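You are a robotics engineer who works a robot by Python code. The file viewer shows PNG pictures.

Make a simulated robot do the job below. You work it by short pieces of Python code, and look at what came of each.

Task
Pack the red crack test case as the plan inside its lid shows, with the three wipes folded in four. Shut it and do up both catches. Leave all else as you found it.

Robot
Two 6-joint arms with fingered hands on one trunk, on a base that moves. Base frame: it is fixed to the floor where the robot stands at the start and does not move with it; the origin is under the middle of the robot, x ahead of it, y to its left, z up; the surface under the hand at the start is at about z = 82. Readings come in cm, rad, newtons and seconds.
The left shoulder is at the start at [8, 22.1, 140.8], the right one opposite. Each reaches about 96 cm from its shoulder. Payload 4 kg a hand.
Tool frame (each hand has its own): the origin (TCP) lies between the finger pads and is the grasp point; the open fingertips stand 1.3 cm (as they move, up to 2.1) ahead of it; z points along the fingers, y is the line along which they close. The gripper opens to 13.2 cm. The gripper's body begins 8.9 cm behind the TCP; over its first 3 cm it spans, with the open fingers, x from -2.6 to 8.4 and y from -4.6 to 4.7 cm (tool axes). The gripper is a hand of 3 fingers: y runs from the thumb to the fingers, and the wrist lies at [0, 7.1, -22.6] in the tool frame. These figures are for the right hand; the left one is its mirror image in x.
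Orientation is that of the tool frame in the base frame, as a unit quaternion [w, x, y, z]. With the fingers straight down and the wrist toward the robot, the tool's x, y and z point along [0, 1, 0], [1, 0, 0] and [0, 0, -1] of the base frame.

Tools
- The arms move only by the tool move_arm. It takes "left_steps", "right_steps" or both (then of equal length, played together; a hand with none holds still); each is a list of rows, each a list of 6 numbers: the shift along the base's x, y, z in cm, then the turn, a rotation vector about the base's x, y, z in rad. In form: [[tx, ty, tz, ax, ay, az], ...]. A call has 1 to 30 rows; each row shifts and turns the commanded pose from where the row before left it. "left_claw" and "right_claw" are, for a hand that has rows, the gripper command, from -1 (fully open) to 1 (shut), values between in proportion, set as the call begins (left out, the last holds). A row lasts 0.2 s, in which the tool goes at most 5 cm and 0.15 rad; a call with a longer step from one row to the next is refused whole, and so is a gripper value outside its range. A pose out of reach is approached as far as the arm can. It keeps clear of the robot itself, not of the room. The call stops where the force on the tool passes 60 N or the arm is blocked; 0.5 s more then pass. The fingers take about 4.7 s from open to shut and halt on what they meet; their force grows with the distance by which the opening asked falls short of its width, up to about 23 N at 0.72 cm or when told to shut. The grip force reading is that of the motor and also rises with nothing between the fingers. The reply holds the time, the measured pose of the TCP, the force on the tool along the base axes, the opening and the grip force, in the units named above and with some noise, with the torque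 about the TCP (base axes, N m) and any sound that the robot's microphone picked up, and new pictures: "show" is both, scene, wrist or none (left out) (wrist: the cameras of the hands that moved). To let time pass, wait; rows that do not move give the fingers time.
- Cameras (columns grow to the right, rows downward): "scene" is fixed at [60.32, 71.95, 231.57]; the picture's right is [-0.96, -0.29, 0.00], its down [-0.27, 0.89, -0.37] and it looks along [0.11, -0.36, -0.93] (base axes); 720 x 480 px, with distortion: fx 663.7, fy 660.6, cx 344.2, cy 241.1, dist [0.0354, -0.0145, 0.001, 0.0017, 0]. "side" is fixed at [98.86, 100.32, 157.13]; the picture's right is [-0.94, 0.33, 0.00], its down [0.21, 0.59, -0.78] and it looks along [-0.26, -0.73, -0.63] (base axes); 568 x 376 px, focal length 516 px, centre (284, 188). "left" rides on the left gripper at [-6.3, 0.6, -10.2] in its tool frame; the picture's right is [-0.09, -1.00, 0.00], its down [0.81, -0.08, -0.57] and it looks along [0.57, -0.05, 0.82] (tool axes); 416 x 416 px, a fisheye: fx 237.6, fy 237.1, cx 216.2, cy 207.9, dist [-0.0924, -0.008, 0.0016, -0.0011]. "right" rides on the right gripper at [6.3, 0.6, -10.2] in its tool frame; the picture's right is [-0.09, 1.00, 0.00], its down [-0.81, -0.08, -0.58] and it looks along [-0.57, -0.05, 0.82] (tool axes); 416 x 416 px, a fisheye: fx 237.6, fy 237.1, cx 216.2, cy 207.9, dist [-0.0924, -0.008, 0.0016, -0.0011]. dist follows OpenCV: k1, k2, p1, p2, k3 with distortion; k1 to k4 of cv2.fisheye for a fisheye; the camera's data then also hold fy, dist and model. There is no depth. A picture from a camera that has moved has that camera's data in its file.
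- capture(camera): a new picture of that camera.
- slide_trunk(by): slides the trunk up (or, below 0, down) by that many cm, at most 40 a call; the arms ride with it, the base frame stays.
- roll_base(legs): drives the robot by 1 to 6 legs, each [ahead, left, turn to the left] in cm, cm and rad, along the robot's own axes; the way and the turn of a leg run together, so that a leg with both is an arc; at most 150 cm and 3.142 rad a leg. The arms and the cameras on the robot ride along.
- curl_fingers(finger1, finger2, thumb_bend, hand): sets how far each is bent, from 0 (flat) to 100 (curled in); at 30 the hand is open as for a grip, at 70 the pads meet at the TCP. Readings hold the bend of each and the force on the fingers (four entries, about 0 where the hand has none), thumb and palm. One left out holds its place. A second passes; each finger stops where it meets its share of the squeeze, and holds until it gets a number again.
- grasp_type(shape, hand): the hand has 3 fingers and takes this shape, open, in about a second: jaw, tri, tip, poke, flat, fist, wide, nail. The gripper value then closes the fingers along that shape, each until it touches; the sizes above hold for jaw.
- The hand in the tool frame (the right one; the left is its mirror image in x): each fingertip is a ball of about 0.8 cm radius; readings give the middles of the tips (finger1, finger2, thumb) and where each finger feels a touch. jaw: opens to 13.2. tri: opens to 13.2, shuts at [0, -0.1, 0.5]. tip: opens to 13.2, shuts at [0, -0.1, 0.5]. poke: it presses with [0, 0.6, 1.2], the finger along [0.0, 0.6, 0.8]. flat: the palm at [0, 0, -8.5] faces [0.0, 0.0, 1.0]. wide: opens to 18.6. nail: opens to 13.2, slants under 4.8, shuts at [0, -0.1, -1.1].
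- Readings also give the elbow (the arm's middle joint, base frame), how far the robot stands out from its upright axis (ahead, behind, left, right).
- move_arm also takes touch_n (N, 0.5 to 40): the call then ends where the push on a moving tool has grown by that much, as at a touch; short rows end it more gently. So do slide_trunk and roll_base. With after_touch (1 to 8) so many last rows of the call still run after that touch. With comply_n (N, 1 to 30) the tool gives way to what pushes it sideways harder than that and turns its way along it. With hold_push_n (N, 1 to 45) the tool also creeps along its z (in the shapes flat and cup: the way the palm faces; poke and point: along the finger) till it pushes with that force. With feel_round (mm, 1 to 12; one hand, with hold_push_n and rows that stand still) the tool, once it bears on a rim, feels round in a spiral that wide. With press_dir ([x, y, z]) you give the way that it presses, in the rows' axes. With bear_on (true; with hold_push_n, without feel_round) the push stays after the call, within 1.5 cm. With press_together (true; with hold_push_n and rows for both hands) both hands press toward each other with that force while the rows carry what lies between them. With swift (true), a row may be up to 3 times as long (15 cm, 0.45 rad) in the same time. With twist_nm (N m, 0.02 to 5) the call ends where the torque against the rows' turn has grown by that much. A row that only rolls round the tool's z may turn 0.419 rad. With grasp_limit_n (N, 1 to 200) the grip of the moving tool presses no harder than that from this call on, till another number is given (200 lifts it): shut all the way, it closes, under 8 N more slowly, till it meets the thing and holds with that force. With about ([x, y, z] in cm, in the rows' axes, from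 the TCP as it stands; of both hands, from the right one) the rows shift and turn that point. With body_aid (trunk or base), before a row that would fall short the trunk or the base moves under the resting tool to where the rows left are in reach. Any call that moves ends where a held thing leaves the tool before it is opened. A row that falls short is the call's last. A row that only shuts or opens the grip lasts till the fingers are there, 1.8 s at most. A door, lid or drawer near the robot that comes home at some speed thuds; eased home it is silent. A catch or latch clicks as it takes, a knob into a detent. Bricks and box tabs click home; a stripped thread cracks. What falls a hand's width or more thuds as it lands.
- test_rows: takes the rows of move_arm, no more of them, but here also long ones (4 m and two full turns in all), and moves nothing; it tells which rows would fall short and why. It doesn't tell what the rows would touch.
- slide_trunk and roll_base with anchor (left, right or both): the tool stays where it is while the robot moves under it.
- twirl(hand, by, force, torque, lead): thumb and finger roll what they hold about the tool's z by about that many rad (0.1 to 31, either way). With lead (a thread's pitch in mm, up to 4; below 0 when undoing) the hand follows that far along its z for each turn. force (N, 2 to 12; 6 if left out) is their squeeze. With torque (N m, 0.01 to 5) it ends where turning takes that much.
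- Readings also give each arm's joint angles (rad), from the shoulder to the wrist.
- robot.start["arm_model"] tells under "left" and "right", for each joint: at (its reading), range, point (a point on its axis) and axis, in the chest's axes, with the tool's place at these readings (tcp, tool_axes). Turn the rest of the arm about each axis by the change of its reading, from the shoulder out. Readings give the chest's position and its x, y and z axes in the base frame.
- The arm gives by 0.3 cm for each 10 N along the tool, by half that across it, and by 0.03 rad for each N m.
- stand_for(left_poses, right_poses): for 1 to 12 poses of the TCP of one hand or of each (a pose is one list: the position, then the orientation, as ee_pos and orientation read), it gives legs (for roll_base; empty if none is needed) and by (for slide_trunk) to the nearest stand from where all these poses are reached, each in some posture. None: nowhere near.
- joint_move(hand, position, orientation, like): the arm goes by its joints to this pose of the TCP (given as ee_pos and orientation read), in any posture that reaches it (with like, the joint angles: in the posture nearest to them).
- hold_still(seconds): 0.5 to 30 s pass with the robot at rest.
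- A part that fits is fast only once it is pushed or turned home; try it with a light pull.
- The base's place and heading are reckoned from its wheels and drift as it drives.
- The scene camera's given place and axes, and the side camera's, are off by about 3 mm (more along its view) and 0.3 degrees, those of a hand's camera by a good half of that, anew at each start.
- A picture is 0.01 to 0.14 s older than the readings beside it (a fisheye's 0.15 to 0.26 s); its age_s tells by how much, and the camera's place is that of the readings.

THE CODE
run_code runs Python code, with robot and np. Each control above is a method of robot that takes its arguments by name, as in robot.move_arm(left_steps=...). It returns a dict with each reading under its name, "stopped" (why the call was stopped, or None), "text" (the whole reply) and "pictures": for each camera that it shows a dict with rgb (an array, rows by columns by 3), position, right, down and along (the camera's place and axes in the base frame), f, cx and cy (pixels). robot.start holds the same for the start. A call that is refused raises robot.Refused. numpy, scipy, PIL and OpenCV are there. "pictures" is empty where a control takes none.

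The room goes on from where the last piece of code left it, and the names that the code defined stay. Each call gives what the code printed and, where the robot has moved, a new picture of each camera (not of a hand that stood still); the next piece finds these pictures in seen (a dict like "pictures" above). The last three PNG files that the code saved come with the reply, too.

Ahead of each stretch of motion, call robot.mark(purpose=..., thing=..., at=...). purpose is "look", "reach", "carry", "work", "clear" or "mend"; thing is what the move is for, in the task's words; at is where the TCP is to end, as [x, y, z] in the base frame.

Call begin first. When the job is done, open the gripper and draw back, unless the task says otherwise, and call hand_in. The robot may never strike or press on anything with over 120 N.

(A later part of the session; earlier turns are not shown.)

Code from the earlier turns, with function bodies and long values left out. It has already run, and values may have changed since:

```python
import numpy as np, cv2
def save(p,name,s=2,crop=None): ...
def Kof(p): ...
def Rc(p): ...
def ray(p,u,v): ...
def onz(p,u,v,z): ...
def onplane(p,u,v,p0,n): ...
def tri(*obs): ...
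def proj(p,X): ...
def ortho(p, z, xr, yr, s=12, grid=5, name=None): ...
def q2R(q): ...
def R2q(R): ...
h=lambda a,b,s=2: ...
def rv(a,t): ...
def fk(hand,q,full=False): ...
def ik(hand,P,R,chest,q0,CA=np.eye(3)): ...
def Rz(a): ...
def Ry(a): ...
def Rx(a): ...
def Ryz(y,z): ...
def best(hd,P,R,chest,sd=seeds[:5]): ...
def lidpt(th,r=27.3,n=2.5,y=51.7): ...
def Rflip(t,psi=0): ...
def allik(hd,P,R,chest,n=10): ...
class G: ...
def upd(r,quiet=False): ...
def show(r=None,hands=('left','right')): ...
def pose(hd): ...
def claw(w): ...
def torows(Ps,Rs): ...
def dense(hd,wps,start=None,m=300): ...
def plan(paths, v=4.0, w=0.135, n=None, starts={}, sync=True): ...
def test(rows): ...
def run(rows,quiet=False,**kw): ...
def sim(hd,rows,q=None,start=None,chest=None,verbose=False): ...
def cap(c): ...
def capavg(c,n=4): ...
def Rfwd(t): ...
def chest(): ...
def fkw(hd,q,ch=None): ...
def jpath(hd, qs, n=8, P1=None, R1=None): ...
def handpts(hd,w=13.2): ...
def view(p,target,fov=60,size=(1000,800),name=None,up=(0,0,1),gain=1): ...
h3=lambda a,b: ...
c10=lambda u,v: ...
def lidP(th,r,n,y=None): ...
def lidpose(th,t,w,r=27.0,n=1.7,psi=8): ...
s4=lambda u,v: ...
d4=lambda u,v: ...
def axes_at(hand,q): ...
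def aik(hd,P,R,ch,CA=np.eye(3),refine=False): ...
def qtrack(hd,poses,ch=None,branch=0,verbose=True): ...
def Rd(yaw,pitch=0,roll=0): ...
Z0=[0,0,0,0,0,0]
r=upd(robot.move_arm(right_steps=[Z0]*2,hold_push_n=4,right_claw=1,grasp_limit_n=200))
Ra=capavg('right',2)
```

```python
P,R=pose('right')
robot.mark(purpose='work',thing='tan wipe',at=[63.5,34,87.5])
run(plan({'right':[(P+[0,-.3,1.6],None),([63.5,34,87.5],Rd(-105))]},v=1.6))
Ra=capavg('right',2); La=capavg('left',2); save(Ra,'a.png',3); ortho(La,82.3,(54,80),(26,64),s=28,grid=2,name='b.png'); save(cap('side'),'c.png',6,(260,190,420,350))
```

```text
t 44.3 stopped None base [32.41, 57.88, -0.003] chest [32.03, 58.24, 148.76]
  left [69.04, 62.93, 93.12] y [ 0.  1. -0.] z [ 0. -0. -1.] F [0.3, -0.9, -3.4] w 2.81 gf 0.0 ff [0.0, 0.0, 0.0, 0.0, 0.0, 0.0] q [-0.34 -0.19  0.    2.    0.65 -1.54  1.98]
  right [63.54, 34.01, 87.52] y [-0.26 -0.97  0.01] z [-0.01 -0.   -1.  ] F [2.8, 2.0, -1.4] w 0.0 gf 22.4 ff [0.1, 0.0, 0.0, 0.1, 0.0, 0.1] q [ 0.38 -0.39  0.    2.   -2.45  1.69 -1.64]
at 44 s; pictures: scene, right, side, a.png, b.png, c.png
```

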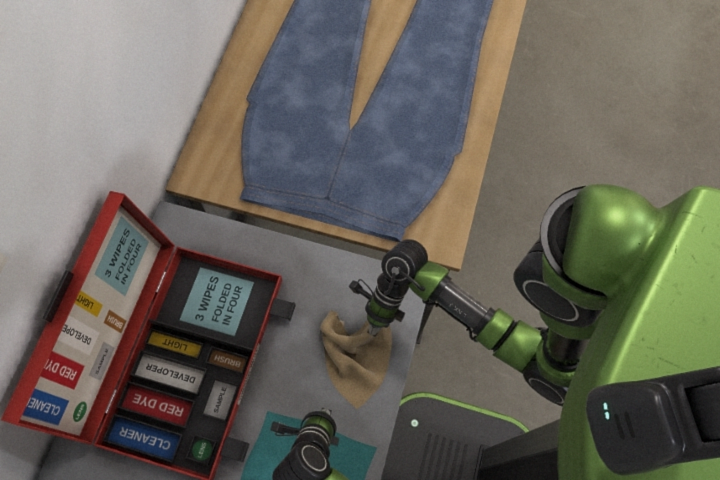

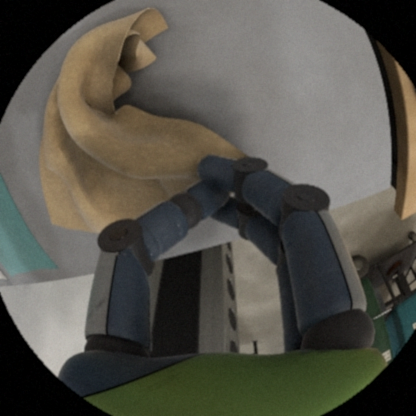

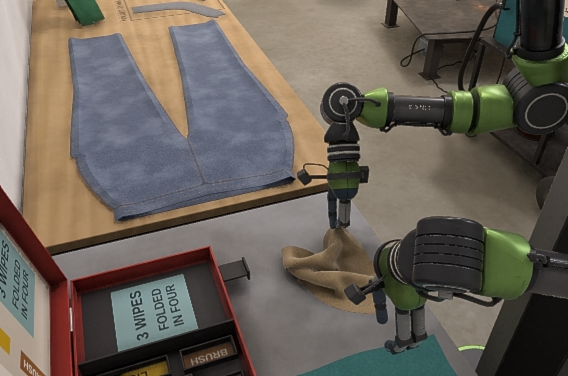

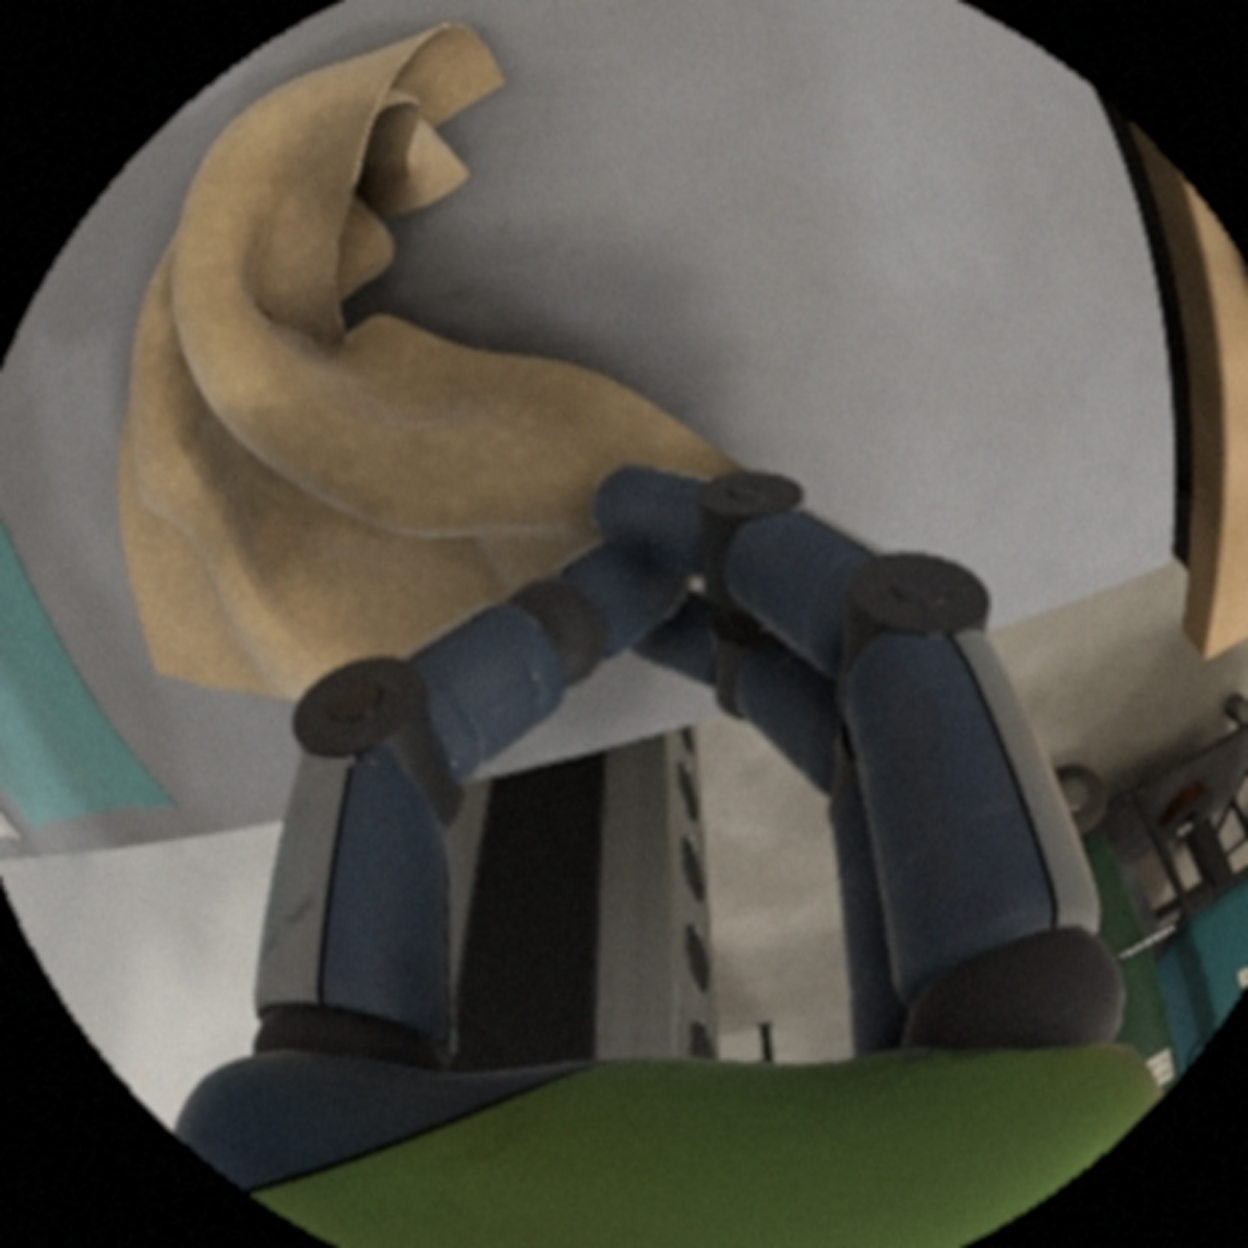

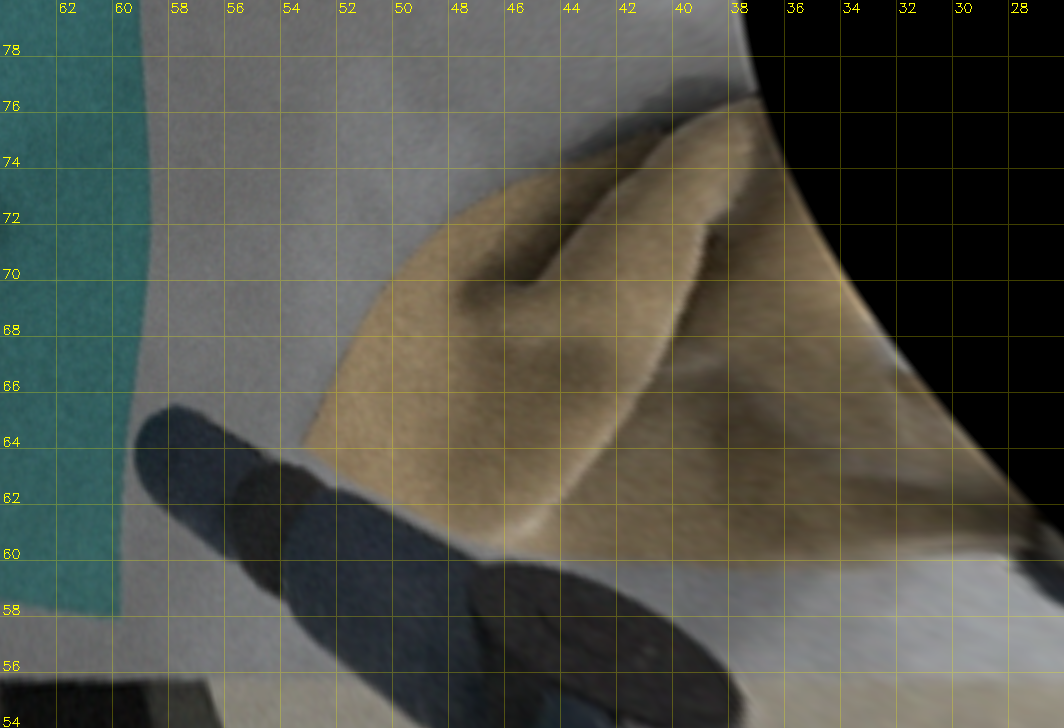

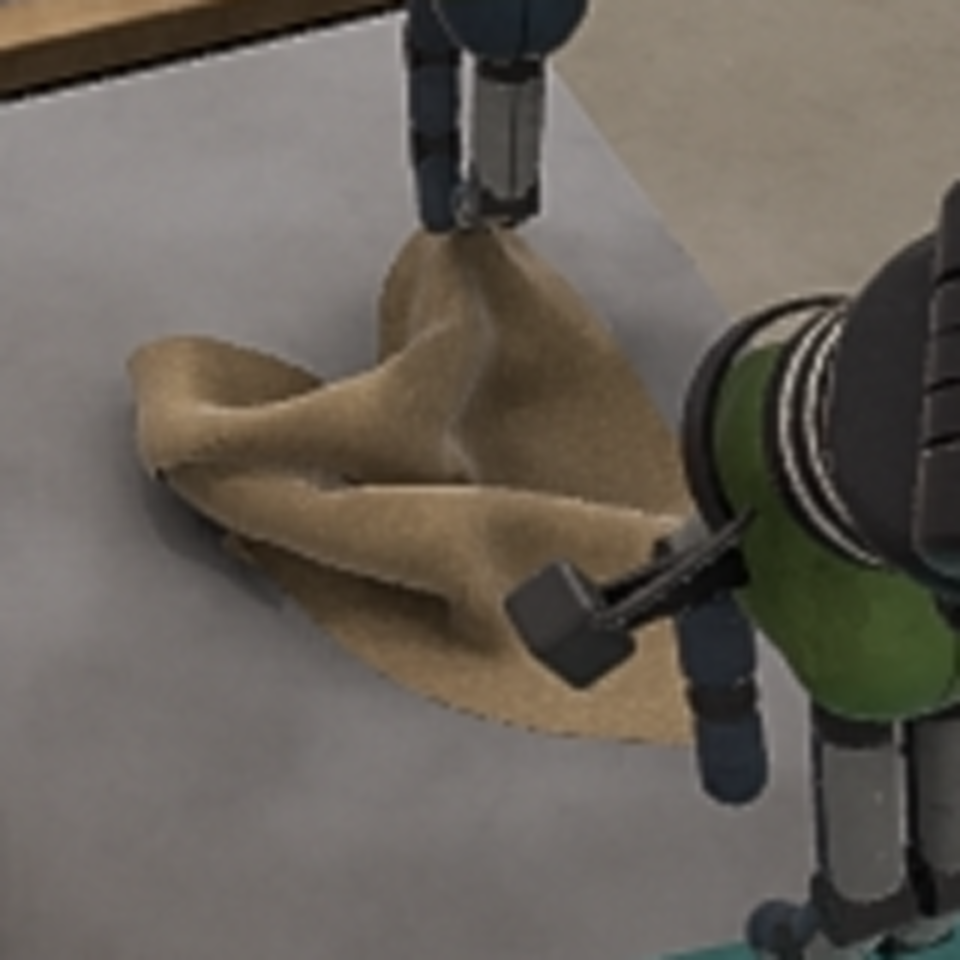

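```python
T=np.array([64.9,50.5,83.65])
qtrack('left',[(T,Rd(105))])
robot.mark(purpose='reach',thing='tan wipe',at=list(T))
run(plan({'left':[(T+[.5,2,4],Rd(102)),(T+[0,0,1.5],Rd(105)),(T,Rd(105))]},v=2.8),left_claw=claw(2.2))
r=upd(robot.move_arm(left_steps=[Z0]*4,hold_push_n=4))
La=capavg('left',2); save(La,'a.png',3)
```

```text
[64.9 50.5 83.6] [-0.77 -0.14  0.    1.67  0.42 -0.95  2.46] marg 0.54 (j6)
t 46.7 stopped None base [32.41, 57.88, -0.003] chest [32.02, 58.22, 148.77]
  left [64.89, 50.5, 83.61] y [-0.26  0.97  0.01] z [-0.    0.01 -1.  ] F [1.0, -0.7, -3.8] w 2.1 gf 0.0 ff [0.0, 0.1, 0.1, 0.0, 0.0, 0.1] q [-0.78 -0.14  0.    1.68  0.4  -0.96  2.48]
  right [63.56, 33.98, 87.46] y [-0.26 -0.97  0.  ] z [-0. -0. -1.] F [2.5, 1.4, -1.3] w 0.0 gf 23.2 ff [0.0, 0.0, 0.1, 0.0, 0.0, 0.1] q [ 0.39 -0.39  0.    2.   -2.45  1.68 -1.65]
t 48.1 stopped None base [32.41, 57.88, -0.003] chest [31.96, 58.23, 148.76]
  left [64.92, 50.41, 83.48] y [-0.26  0.97  0.  ] z [-0.  0. -1.] F [1.2, 0.0, 5.0] w 2.18 gf 0.0 ff [0.5, 0.1, 0.1, 0.1, 0.1, 0.0] q [-0.78 -0.14  0.    1.67  0.4  -0.95  2.48]
  right [63.53, 33.99, 87.47] y [-0.26 -0.97  0.  ] z [-0. -0. -1.] F [2.7, 1.5, -0.9] w 0.0 gf 23.0 ff [0.0, 0.0, 0.0, 0.0, 0.1, 0.0] q [ 0.39 -0.39  0.    2.   -2.45  1.68 -1.65]
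  > left_touch: [[-1.07, 1.8, 1.5], -, -]
at 48 s; pictures: scene, left, side, a.png
```

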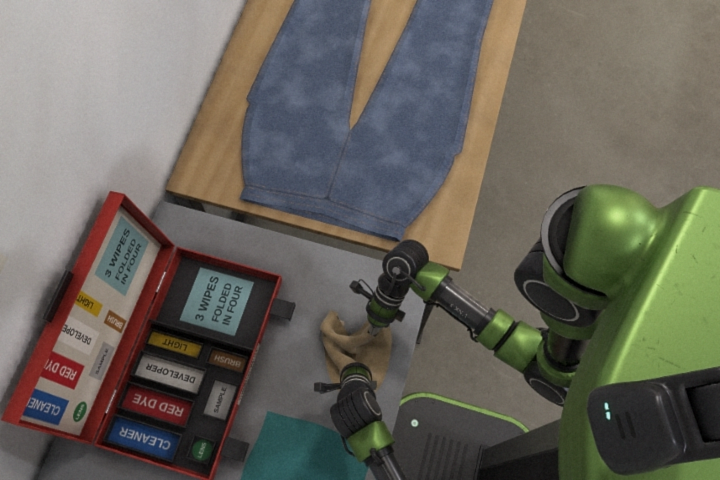

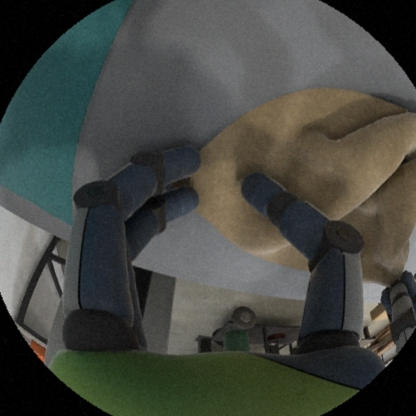

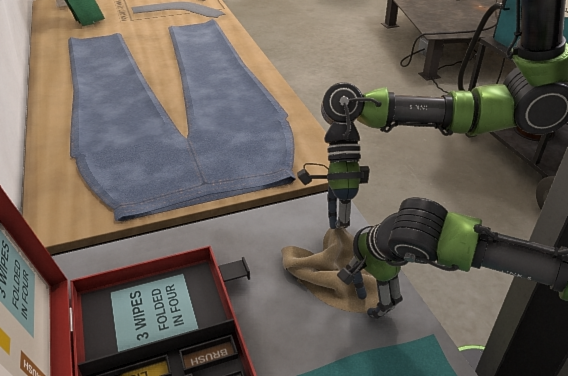

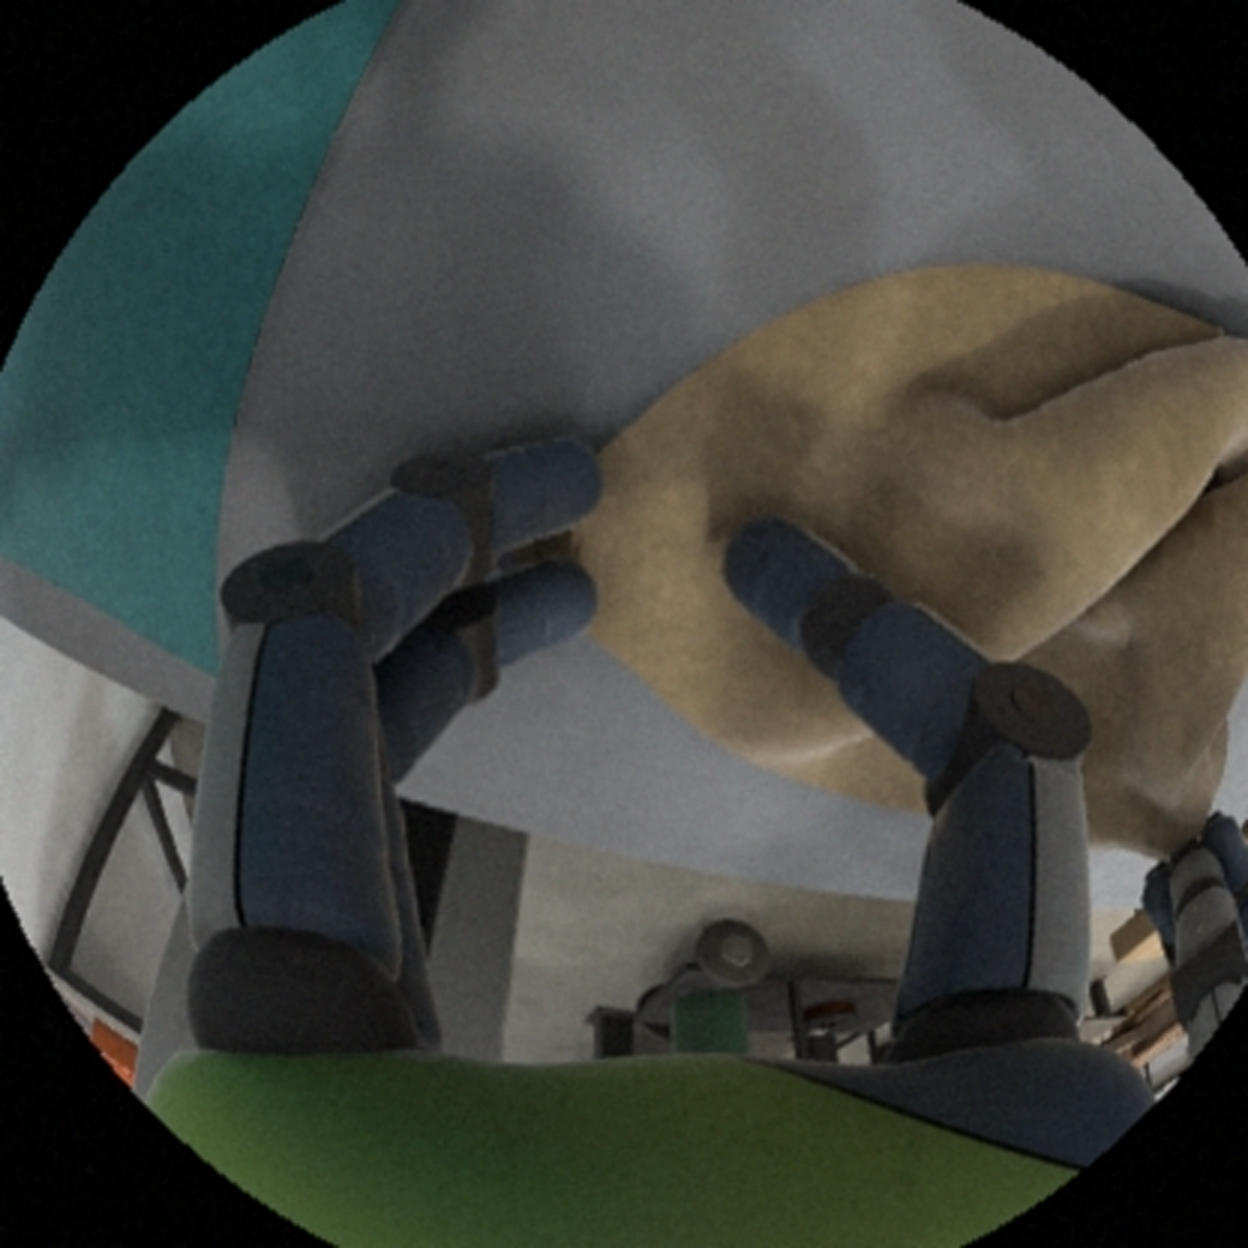

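```python
robot.mark(purpose='work',thing='tan wipe',at=[66,50,110])
upd(robot.move_arm(left_steps=[Z0]*2,hold_push_n=4,left_claw=1),True)
Pl,_=pose('left'); Pr,_=pose('right')
wl=[(Pl+[0,0,3],None),([66,50,97],Rd(115)),([66,49.8,110],Rd(120,-5))]
wr=[(Pr+[.3,-.7,1],None),([66,31.6,97],Rd(-118)),([66,31.2,110],Rd(-125,-5))]
qtrack('left',wl[1:]); qtrack('right',wr[1:],branch=1)
rows=plan({'left':wl,'right':wr},v=2.8); r=test(rows)
if 'every row is in reach' in r['text']:
    run(rows)
    save(capavg('side',2),'a.png',4,(220,100,470,376)); save(capavg('left',2),'b.png',2); save(capavg('right',2),'c.png',2)
```

```text
[66 50 97] [-0.79 -0.1   0.    2.03  0.23 -1.27  2.81] marg 0.20 (j6)
    [ 66.   49.8 110. ] [-0.85  0.02  0.    2.31  0.07 -1.58  2.95] marg 0.05 (j6)
    [66.  31.6 97. ] [ 0.43 -0.32  0.    2.22 -2.43  1.79 -1.31] marg 0.22 (j5)
    [ 66.   31.2 110. ] [ 0.47 -0.22  0.    2.54 -2.33  1.98 -0.99] marg 0.02 (j3)
TEST 12 rows: every row is in reach
left fingertips at the last pose, as now bent (base frame): [[66.9, 50.9, 109.2], [64.8, 49.7, 109.0], [66.4, 49.4, 109.4]]
right fingertips at the last pose, as now bent (base frame): [[67.0, 30.6, 109.7], [65.0, 31.9, 109.5], [66.1, 31.3, 109.8]]
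t 53.7 stopped None base [32.41, 57.88, -0.003] chest [32.06, 58.17, 148.76]
  left [66.02, 49.86, 109.69] y [-0.5   0.87 -0.04] z [ 0.09  0.   -1.  ] F [1.4, -0.2, -4.7] w 0.0 gf 23.0 ff [0.0, 0.0, 0.1, 0.0, 0.0, 0.0] q [-0.87  0.01  0.    2.31  0.07 -1.58  2.96]
  right [66.01, 31.15, 109.98] y [-0.57 -0.82 -0.05] z [ 0.09  0.   -1.  ] F [2.2, 1.0, -1.0] w 0.0 gf 3.2 ff [0.0, 0.0, 0.0, 0.0, 0.0, 0.0] q [ 0.49 -0.22  0.    2.56 -2.32  1.99 -0.99]
at 56 s; pictures: scene, right, left, side, a.png, b.png, c.png
```

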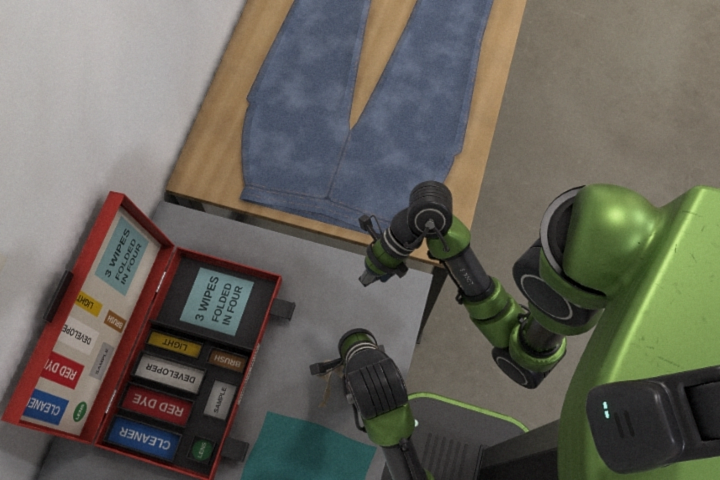

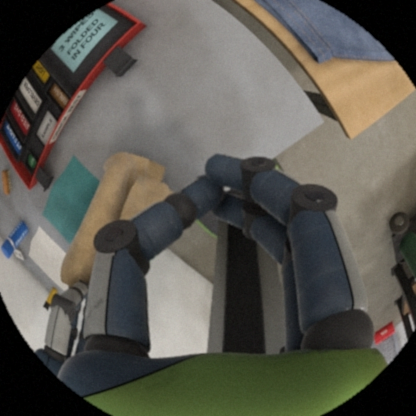

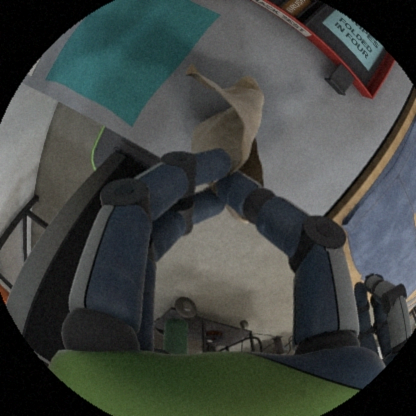

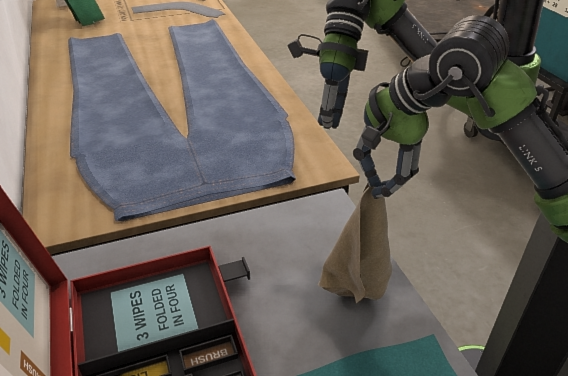

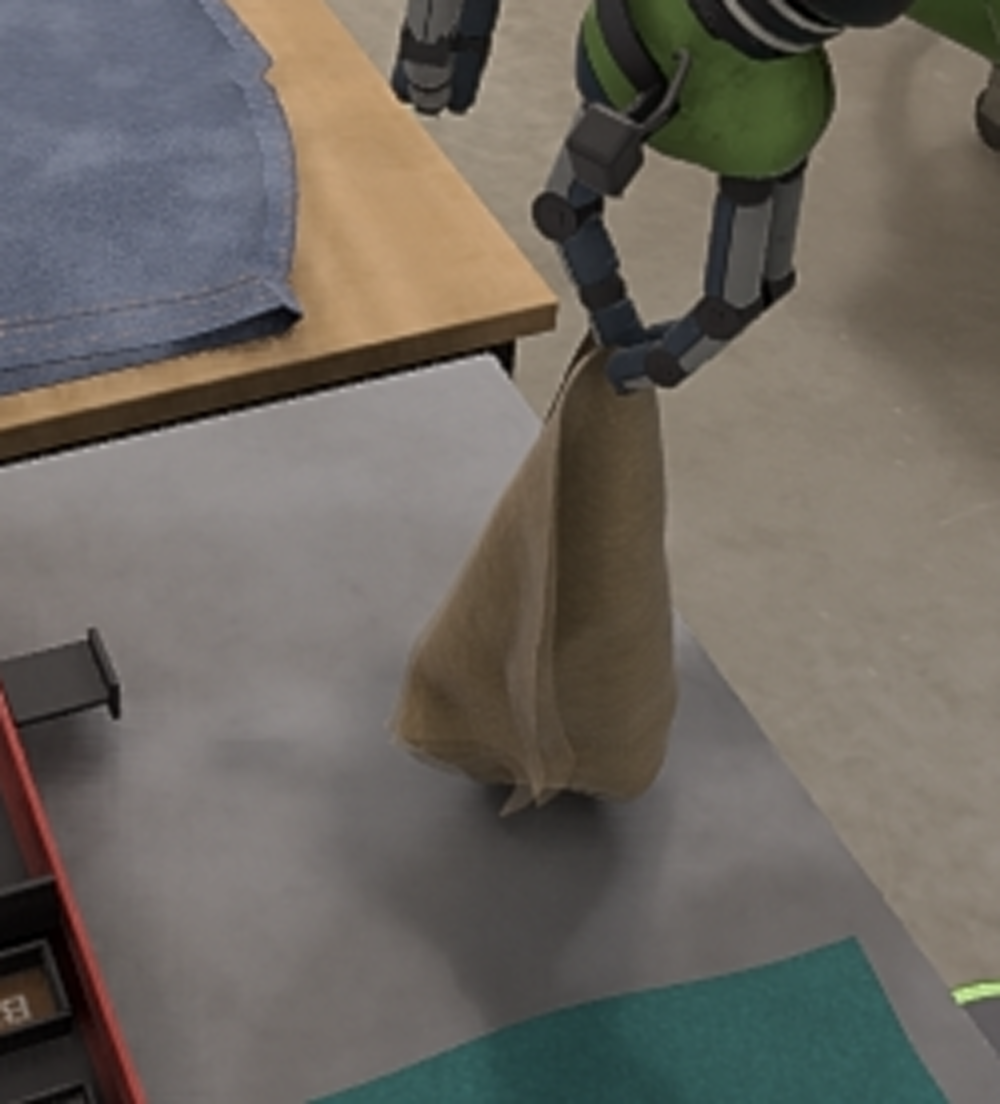

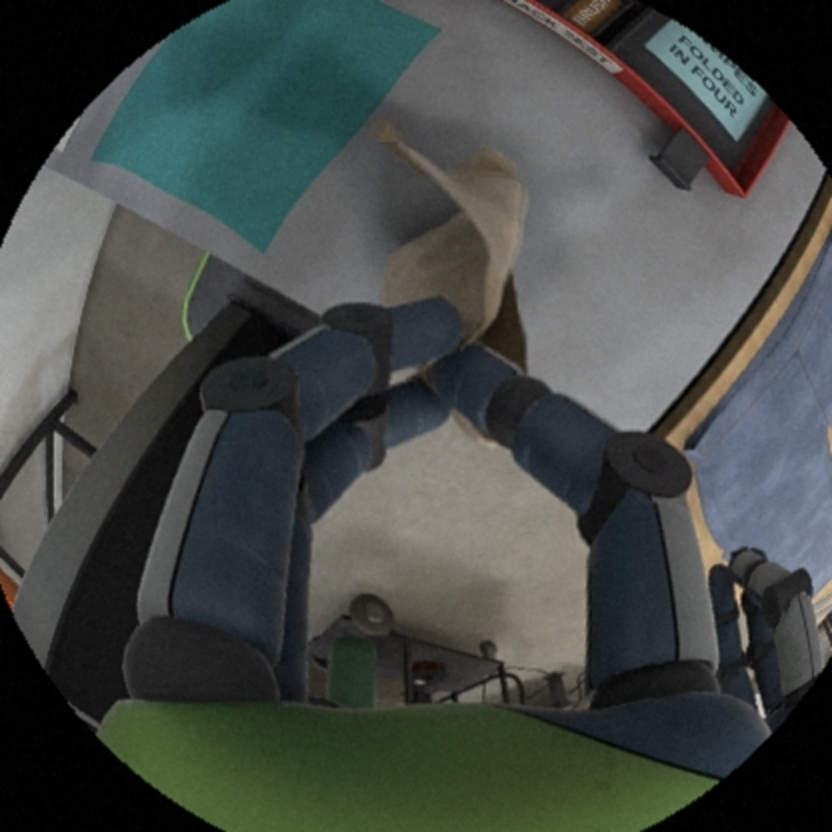

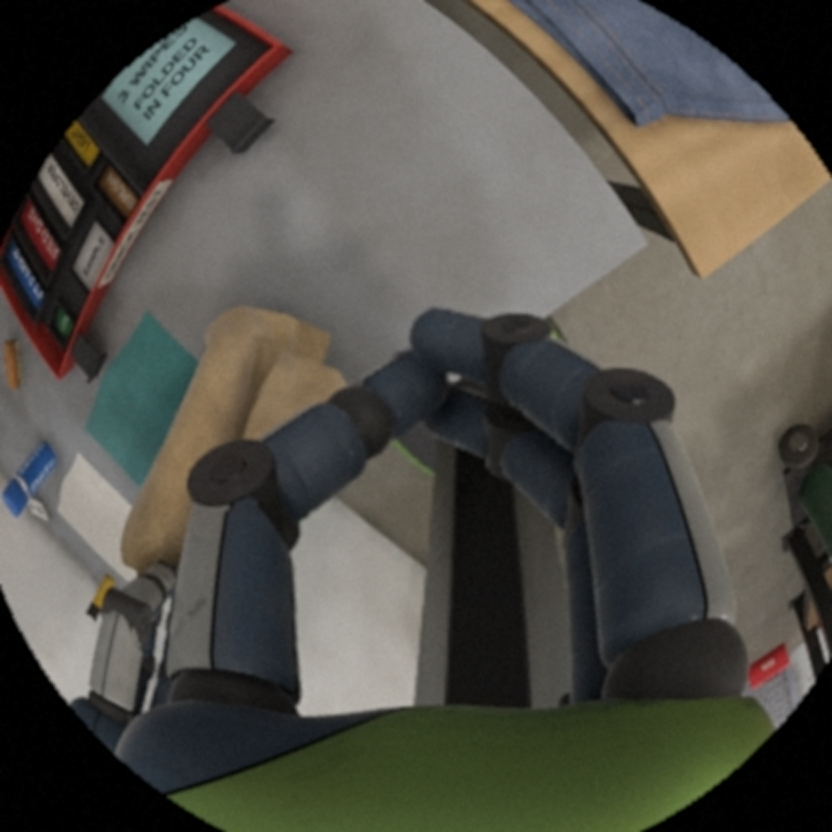

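```python
Da=cap('side'); La=cap('left'); Ra=cap('right'); Sa=cap('scene')
save(Da,'a.png',7,(300,170,420,320)); v1=view(La,[67,50,88],60,name='b.png',up=(1,0,0),gain=1.3); v2=view(Ra,[66,50,95],80,name='c.png')
```

```text
at 58 s; pictures: a.png, b.png, c.png
```

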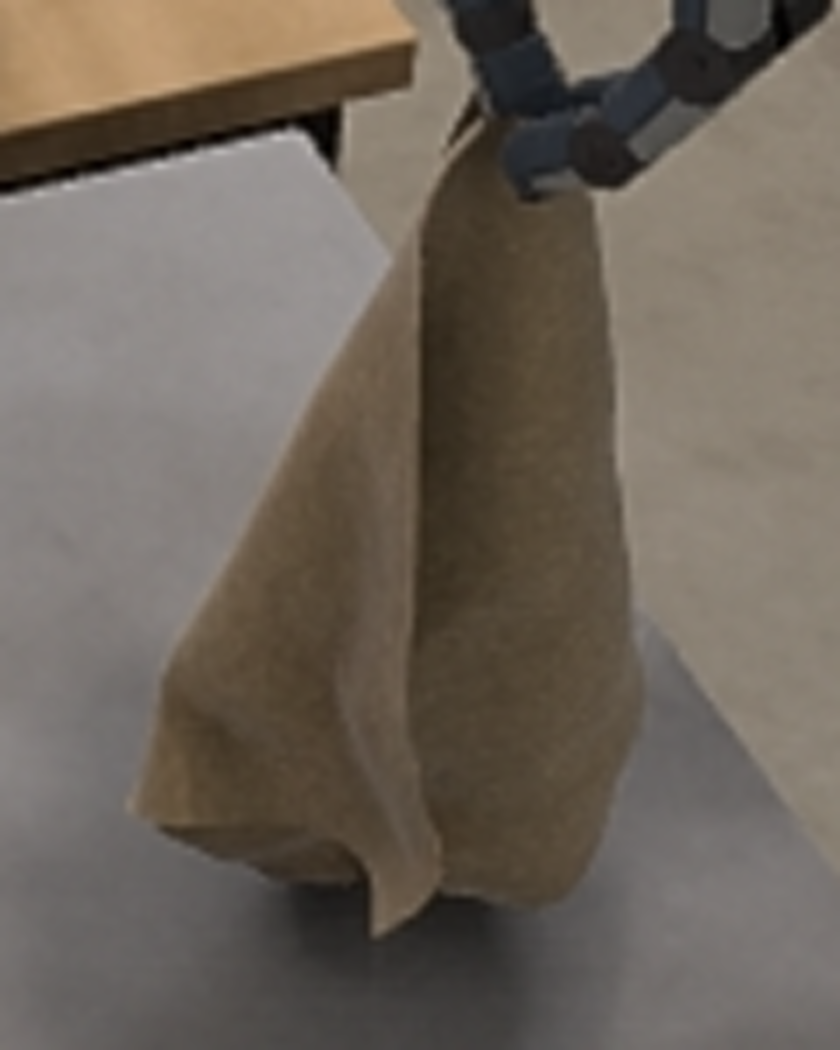

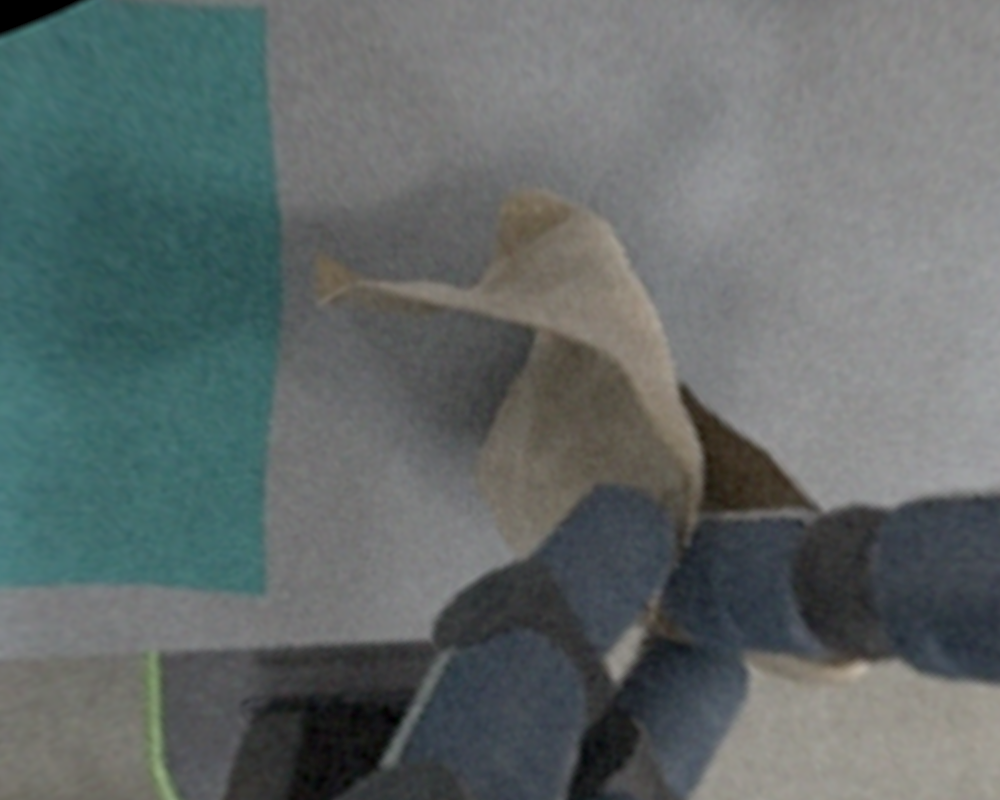

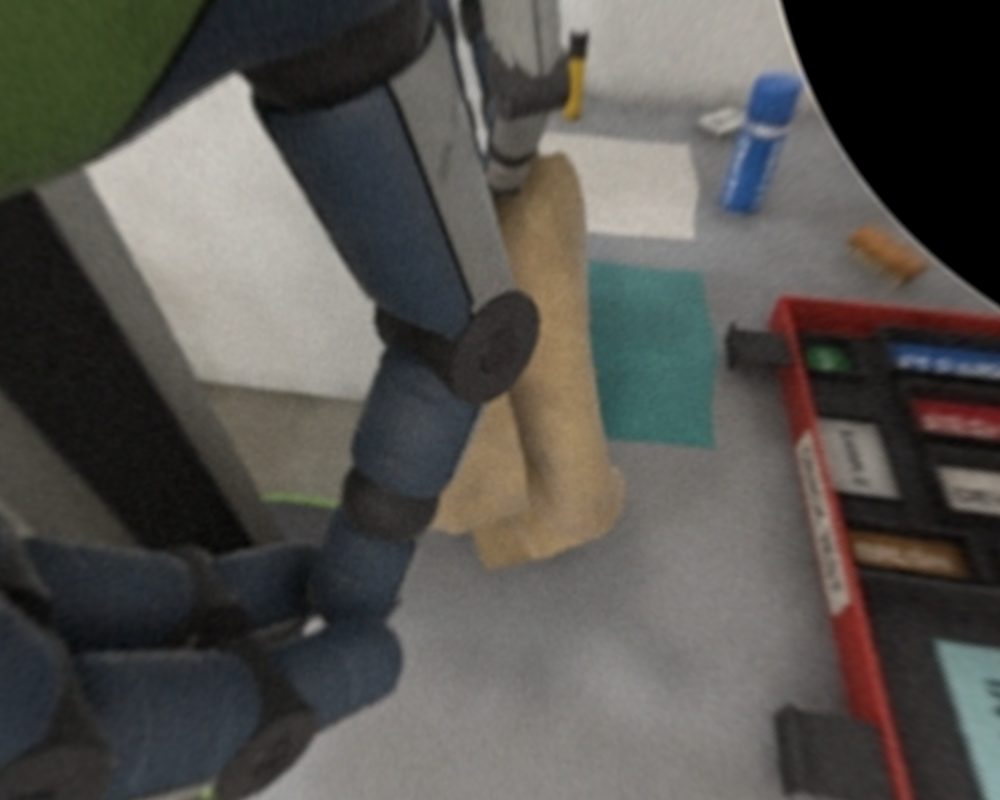

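```python
wl=[([77,47.5,111.5],Rd(100,-3)),([72.5,47,103],Rd(95)),([66,47,96],Rd(95)),([59.5,47,90.5],Rd(95))]
wr=[([68,28,106],Rd(-118,-5)),([70,27,102],Rd(-110)),([71,27,99],Rd(-102)),([72,28,96],Rd(-98))]
qtrack('left',wl); qtrack('right',wr,branch=1)
rows=plan({'left':wl,'right':wr},v=2.5); r=test(rows)
if 'every row is in reach' in r['text']:
    robot.mark(purpose='mend',thing='tan wipe',at=[59.5,47,90.5])
    run(rows,right_claw=claw(2.2))
    Ra=capavg('right',2); La=capavg('left',2)
    save(capavg('side',2),'a.png',5,(240,170,440,350)); ortho(Ra,82.3,(54,86),(22,62),s=26,grid=2,name='b.png'); ortho(La,82.3,(54,86),(22,62),s=26,grid=2,name='c.png')
```

```text
[ 77.   47.5 111.5] [-0.63  0.31  0.    1.97  0.44 -1.69  2.55] marg 0.31 (j5)
    [ 72.5  47.  103. ] [-0.68  0.16  0.    1.91  0.48 -1.55  2.46] marg 0.46 (j5)
    [66 47 96] [-0.79 -0.02  0.    1.91  0.44 -1.34  2.47] marg 0.53 (j6)
    [59.5 47.  90.5] [-0.93 -0.15  0.    1.89  0.38 -1.14  2.54] marg 0.46 (j6)
    [ 68  28 106] [ 0.55 -0.17  0.    2.37 -2.3   2.   -1.22] marg 0.00 (j5)
    [ 70  27 102] [ 0.51 -0.09  0.    2.17 -2.35  2.05 -1.33] marg -0.05 (j5)
    [71 27 99] [ 0.48 -0.07  0.    2.06 -2.37  2.06 -1.49] marg -0.06 (j5)
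    [72 28 96] [ 0.44 -0.07  0.    1.96 -2.4   2.01 -1.58] marg -0.01 (j5)
TEST 27 rows: right hand would fall short: row 10, 13, 18 (row 10: joint 5 at its end (1 is at the shoulder); short by 0.7 cm and 0.035 rad; the last pose is in reach with the trunk moved by 5.0 cm; with body_aid the robot looks for a place from which the rows are in reach)
left fingertips at the last pose, as now bent (base frame): [[60.7, 47.6, 89.9], [58.3, 47.4, 89.9], [59.6, 46.5, 90.1]]
right fingertips at the last pose, as now bent (base frame): [[73.1, 27.6, 95.6], [70.7, 27.9, 95.5], [72.0, 28.5, 95.8]]
at 58 s; pictures: scene, side
```

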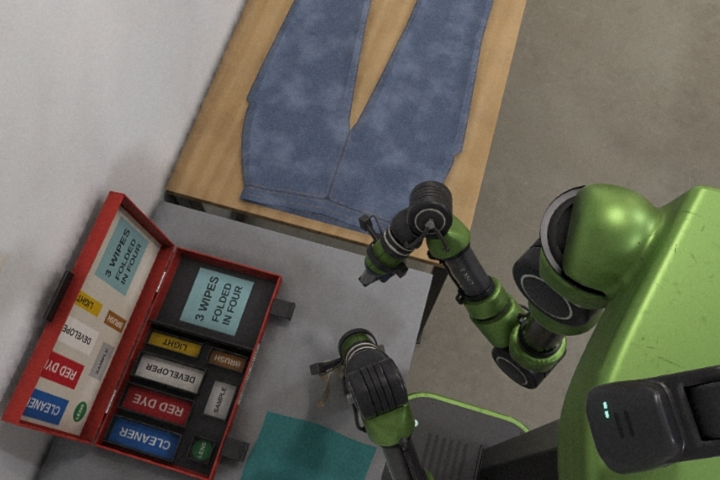

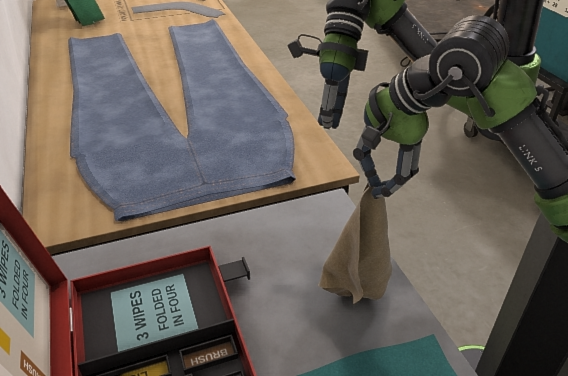

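```python
wr=[([69,29,106],Rd(-125,-8)),([71,28.5,102],Rd(-120,-6)),([72,28.5,99],Rd(-116,-4)),([73,29,96],Rd(-112,-2))]
qtrack('right',wr,branch=1)
rows=plan({'left':wl,'right':wr},v=2.5); r=test(rows)
if 'every row is in reach' in r['text']:
    robot.mark(purpose='mend',thing='tan wipe',at=[59.5,47,90.5])
    run(rows,right_claw=claw(2.2))
    Ra=capavg('right',2); La=capavg('left',2)
    save(capavg('side',2),'a.png',5,(240,170,440,350)); ortho(Ra,82.3,(54,86),(22,62),s=26,grid=2,name='b.png'); ortho(capavg('scene',2),82.3,(54,86),(22,62),s=26,grid=2,name='c.png')
```

```text
[ 69  29 106] [ 0.52 -0.22  0.    2.4  -2.34  1.86 -1.15] marg 0.15 (j5)
    [ 71.   28.5 102. ] [ 0.49 -0.18  0.    2.24 -2.36  1.84 -1.26] marg 0.17 (j5)
    [72.  28.5 99. ] [ 0.46 -0.15  0.    2.13 -2.38  1.83 -1.34] marg 0.18 (j5)
    [73 29 96] [ 0.42 -0.12  0.    2.01 -2.41  1.82 -1.4 ] marg 0.19 (j5)
TEST 27 rows: every row is in reach
left fingertips at the last pose, as now bent (base frame): [[60.7, 47.6, 89.9], [58.3, 47.4, 89.9], [59.6, 46.5, 90.1]]
right fingertips at the last pose, as now bent (base frame): [[74.0, 28.3, 95.7], [71.8, 29.2, 95.5], [73.2, 29.5, 95.8]]
t 64.6 stopped None base [32.41, 57.88, -0.003] chest [32.06, 58.18, 148.76]
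  left [59.48, 47.12, 90.44] y [-0.09  1.   -0.  ] z [ 0. -0. -1.] F [1.1, -0.7, -3.4] w 0.0 gf 22.9 ff [0.0, 0.1, 0.1, 0.0, 0.0, 0.0] q [-0.94 -0.16  0.    1.9   0.37 -1.13  2.55]
  right [72.95, 29.09, 95.97] y [-0.38 -0.93 -0.01] z [ 0.04 -0.01 -1.  ] F [2.8, 1.0, -0.5] w 2.2 gf 0.0 ff [0.1, 0.0, 0.1, 0.0, 0.0, 0.1] q [ 0.42 -0.13  0.    2.03 -2.41  1.82 -1.41]
at 65 s; pictures: scene, right, left, side, a.png, b.png, c.png
```

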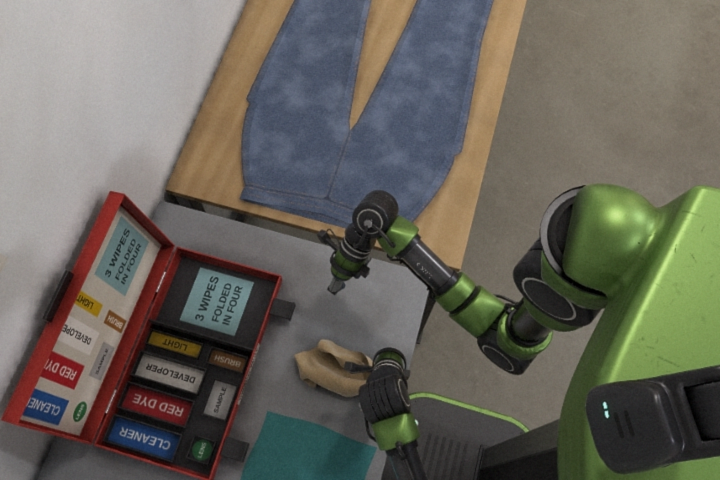

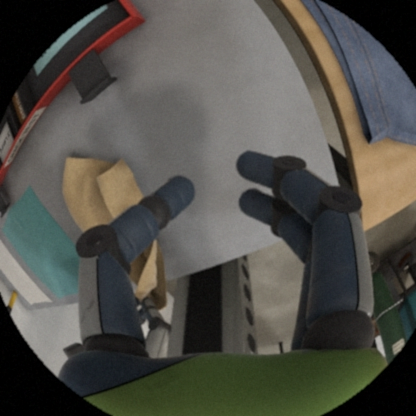

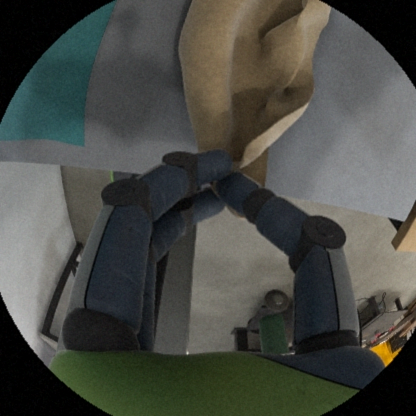

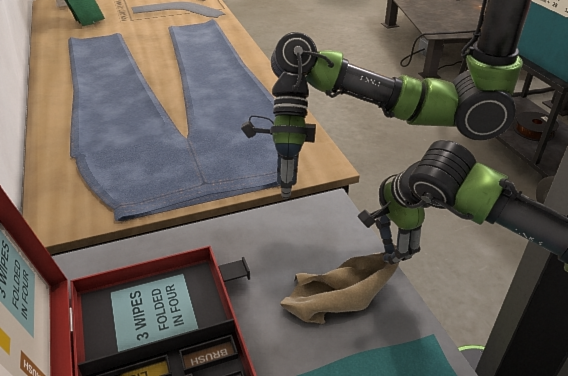

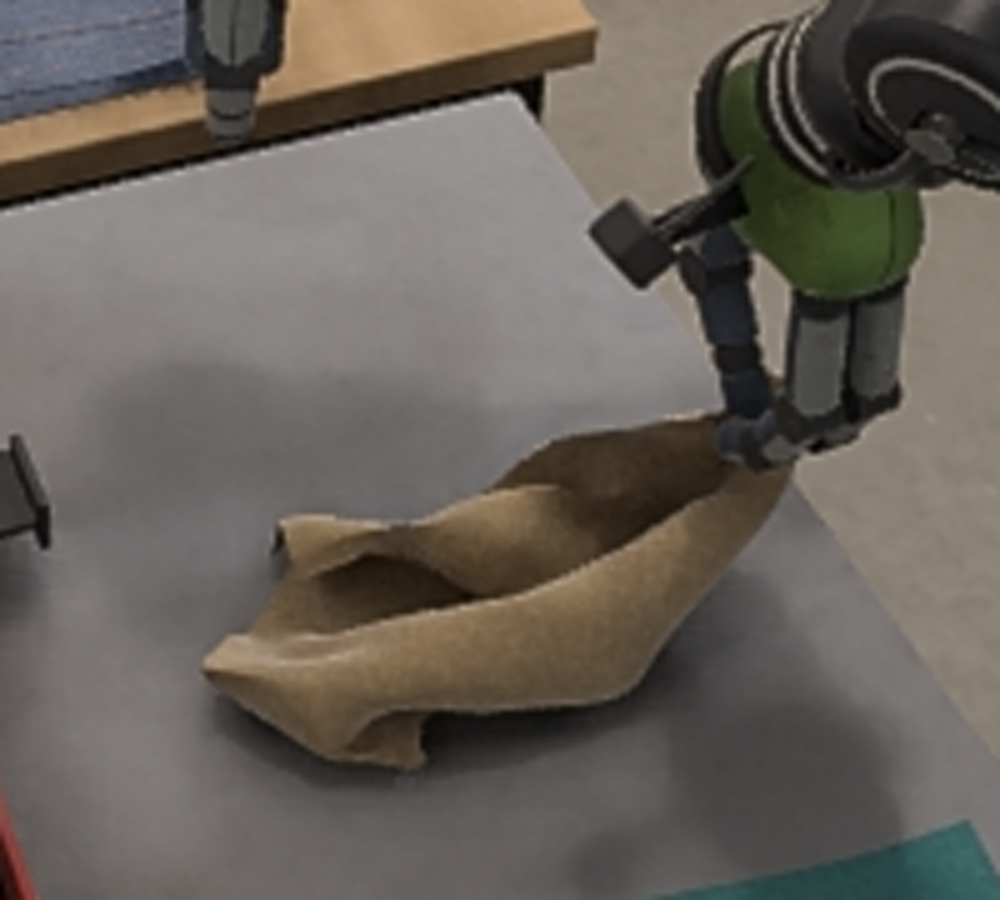

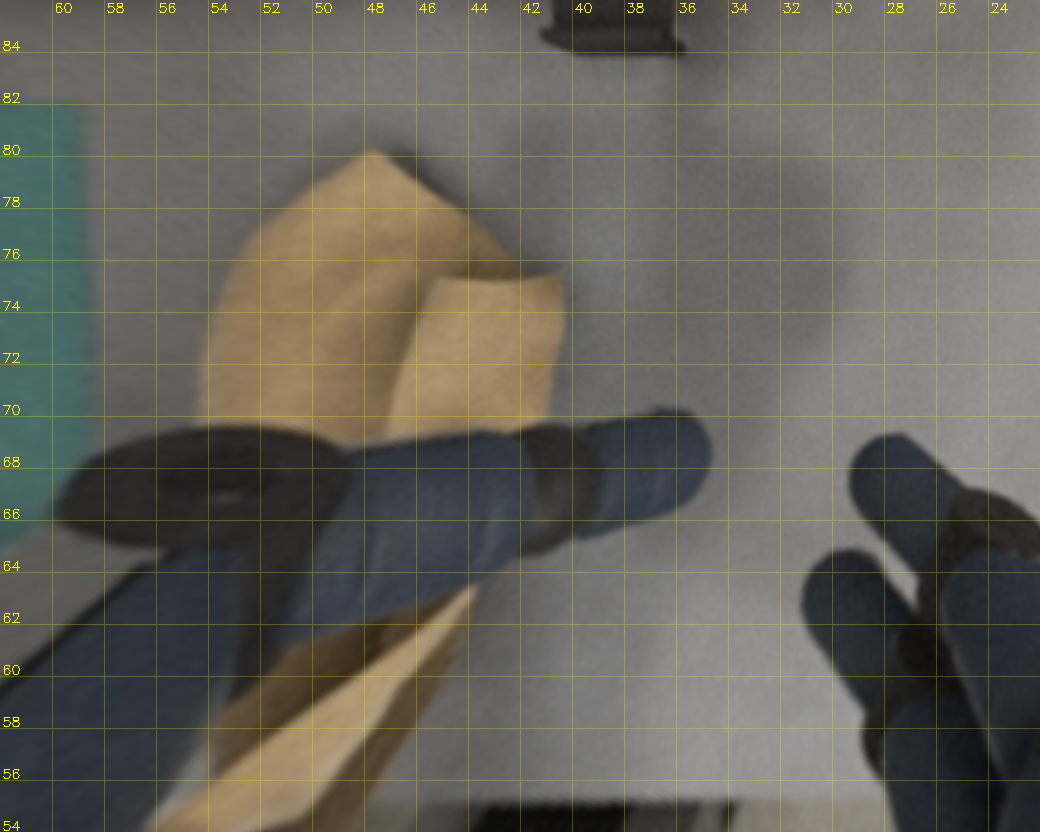

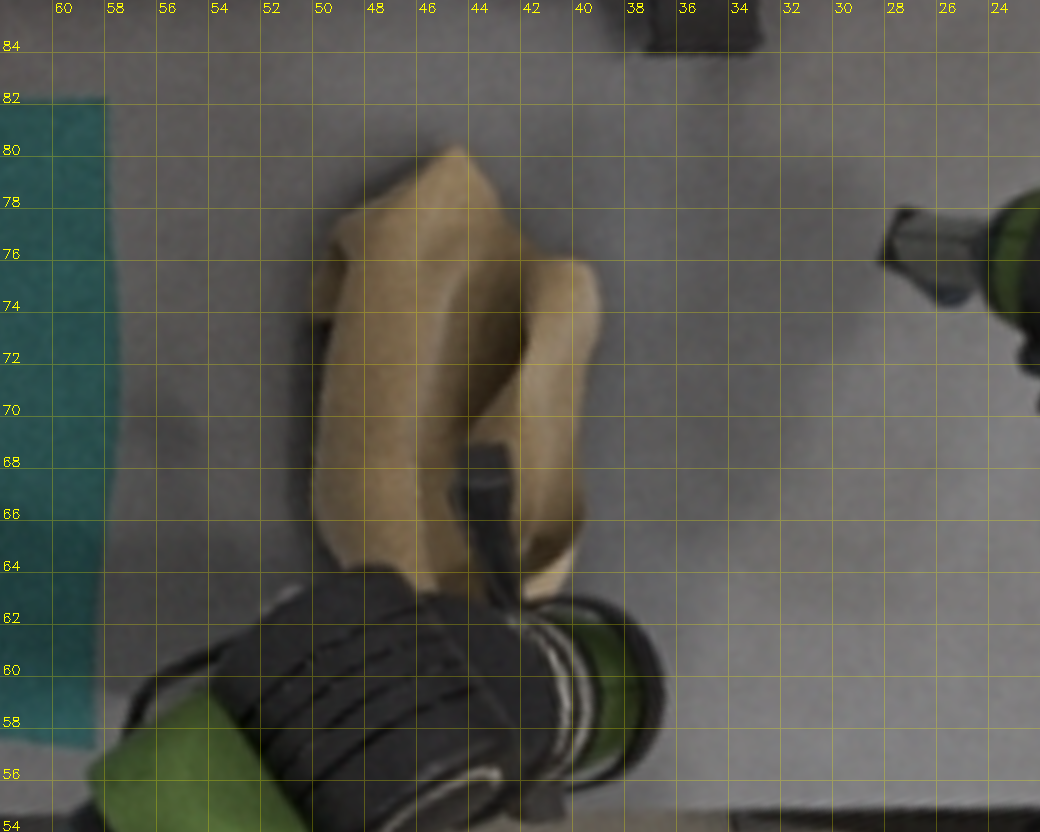

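```python
La=capavg('left',5); Ra=capavg('right',5); Da=capavg('side',5); Sa=capavg('scene',5)
save(La,'a.png',6,(150,0,350,220)); v2=view(Ra,[68,45,84],65,name='b.png'); save(Da,'c.png',9,(270,235,410,335))
```

```text
at 65 s; pictures: a.png, b.png, c.png
```

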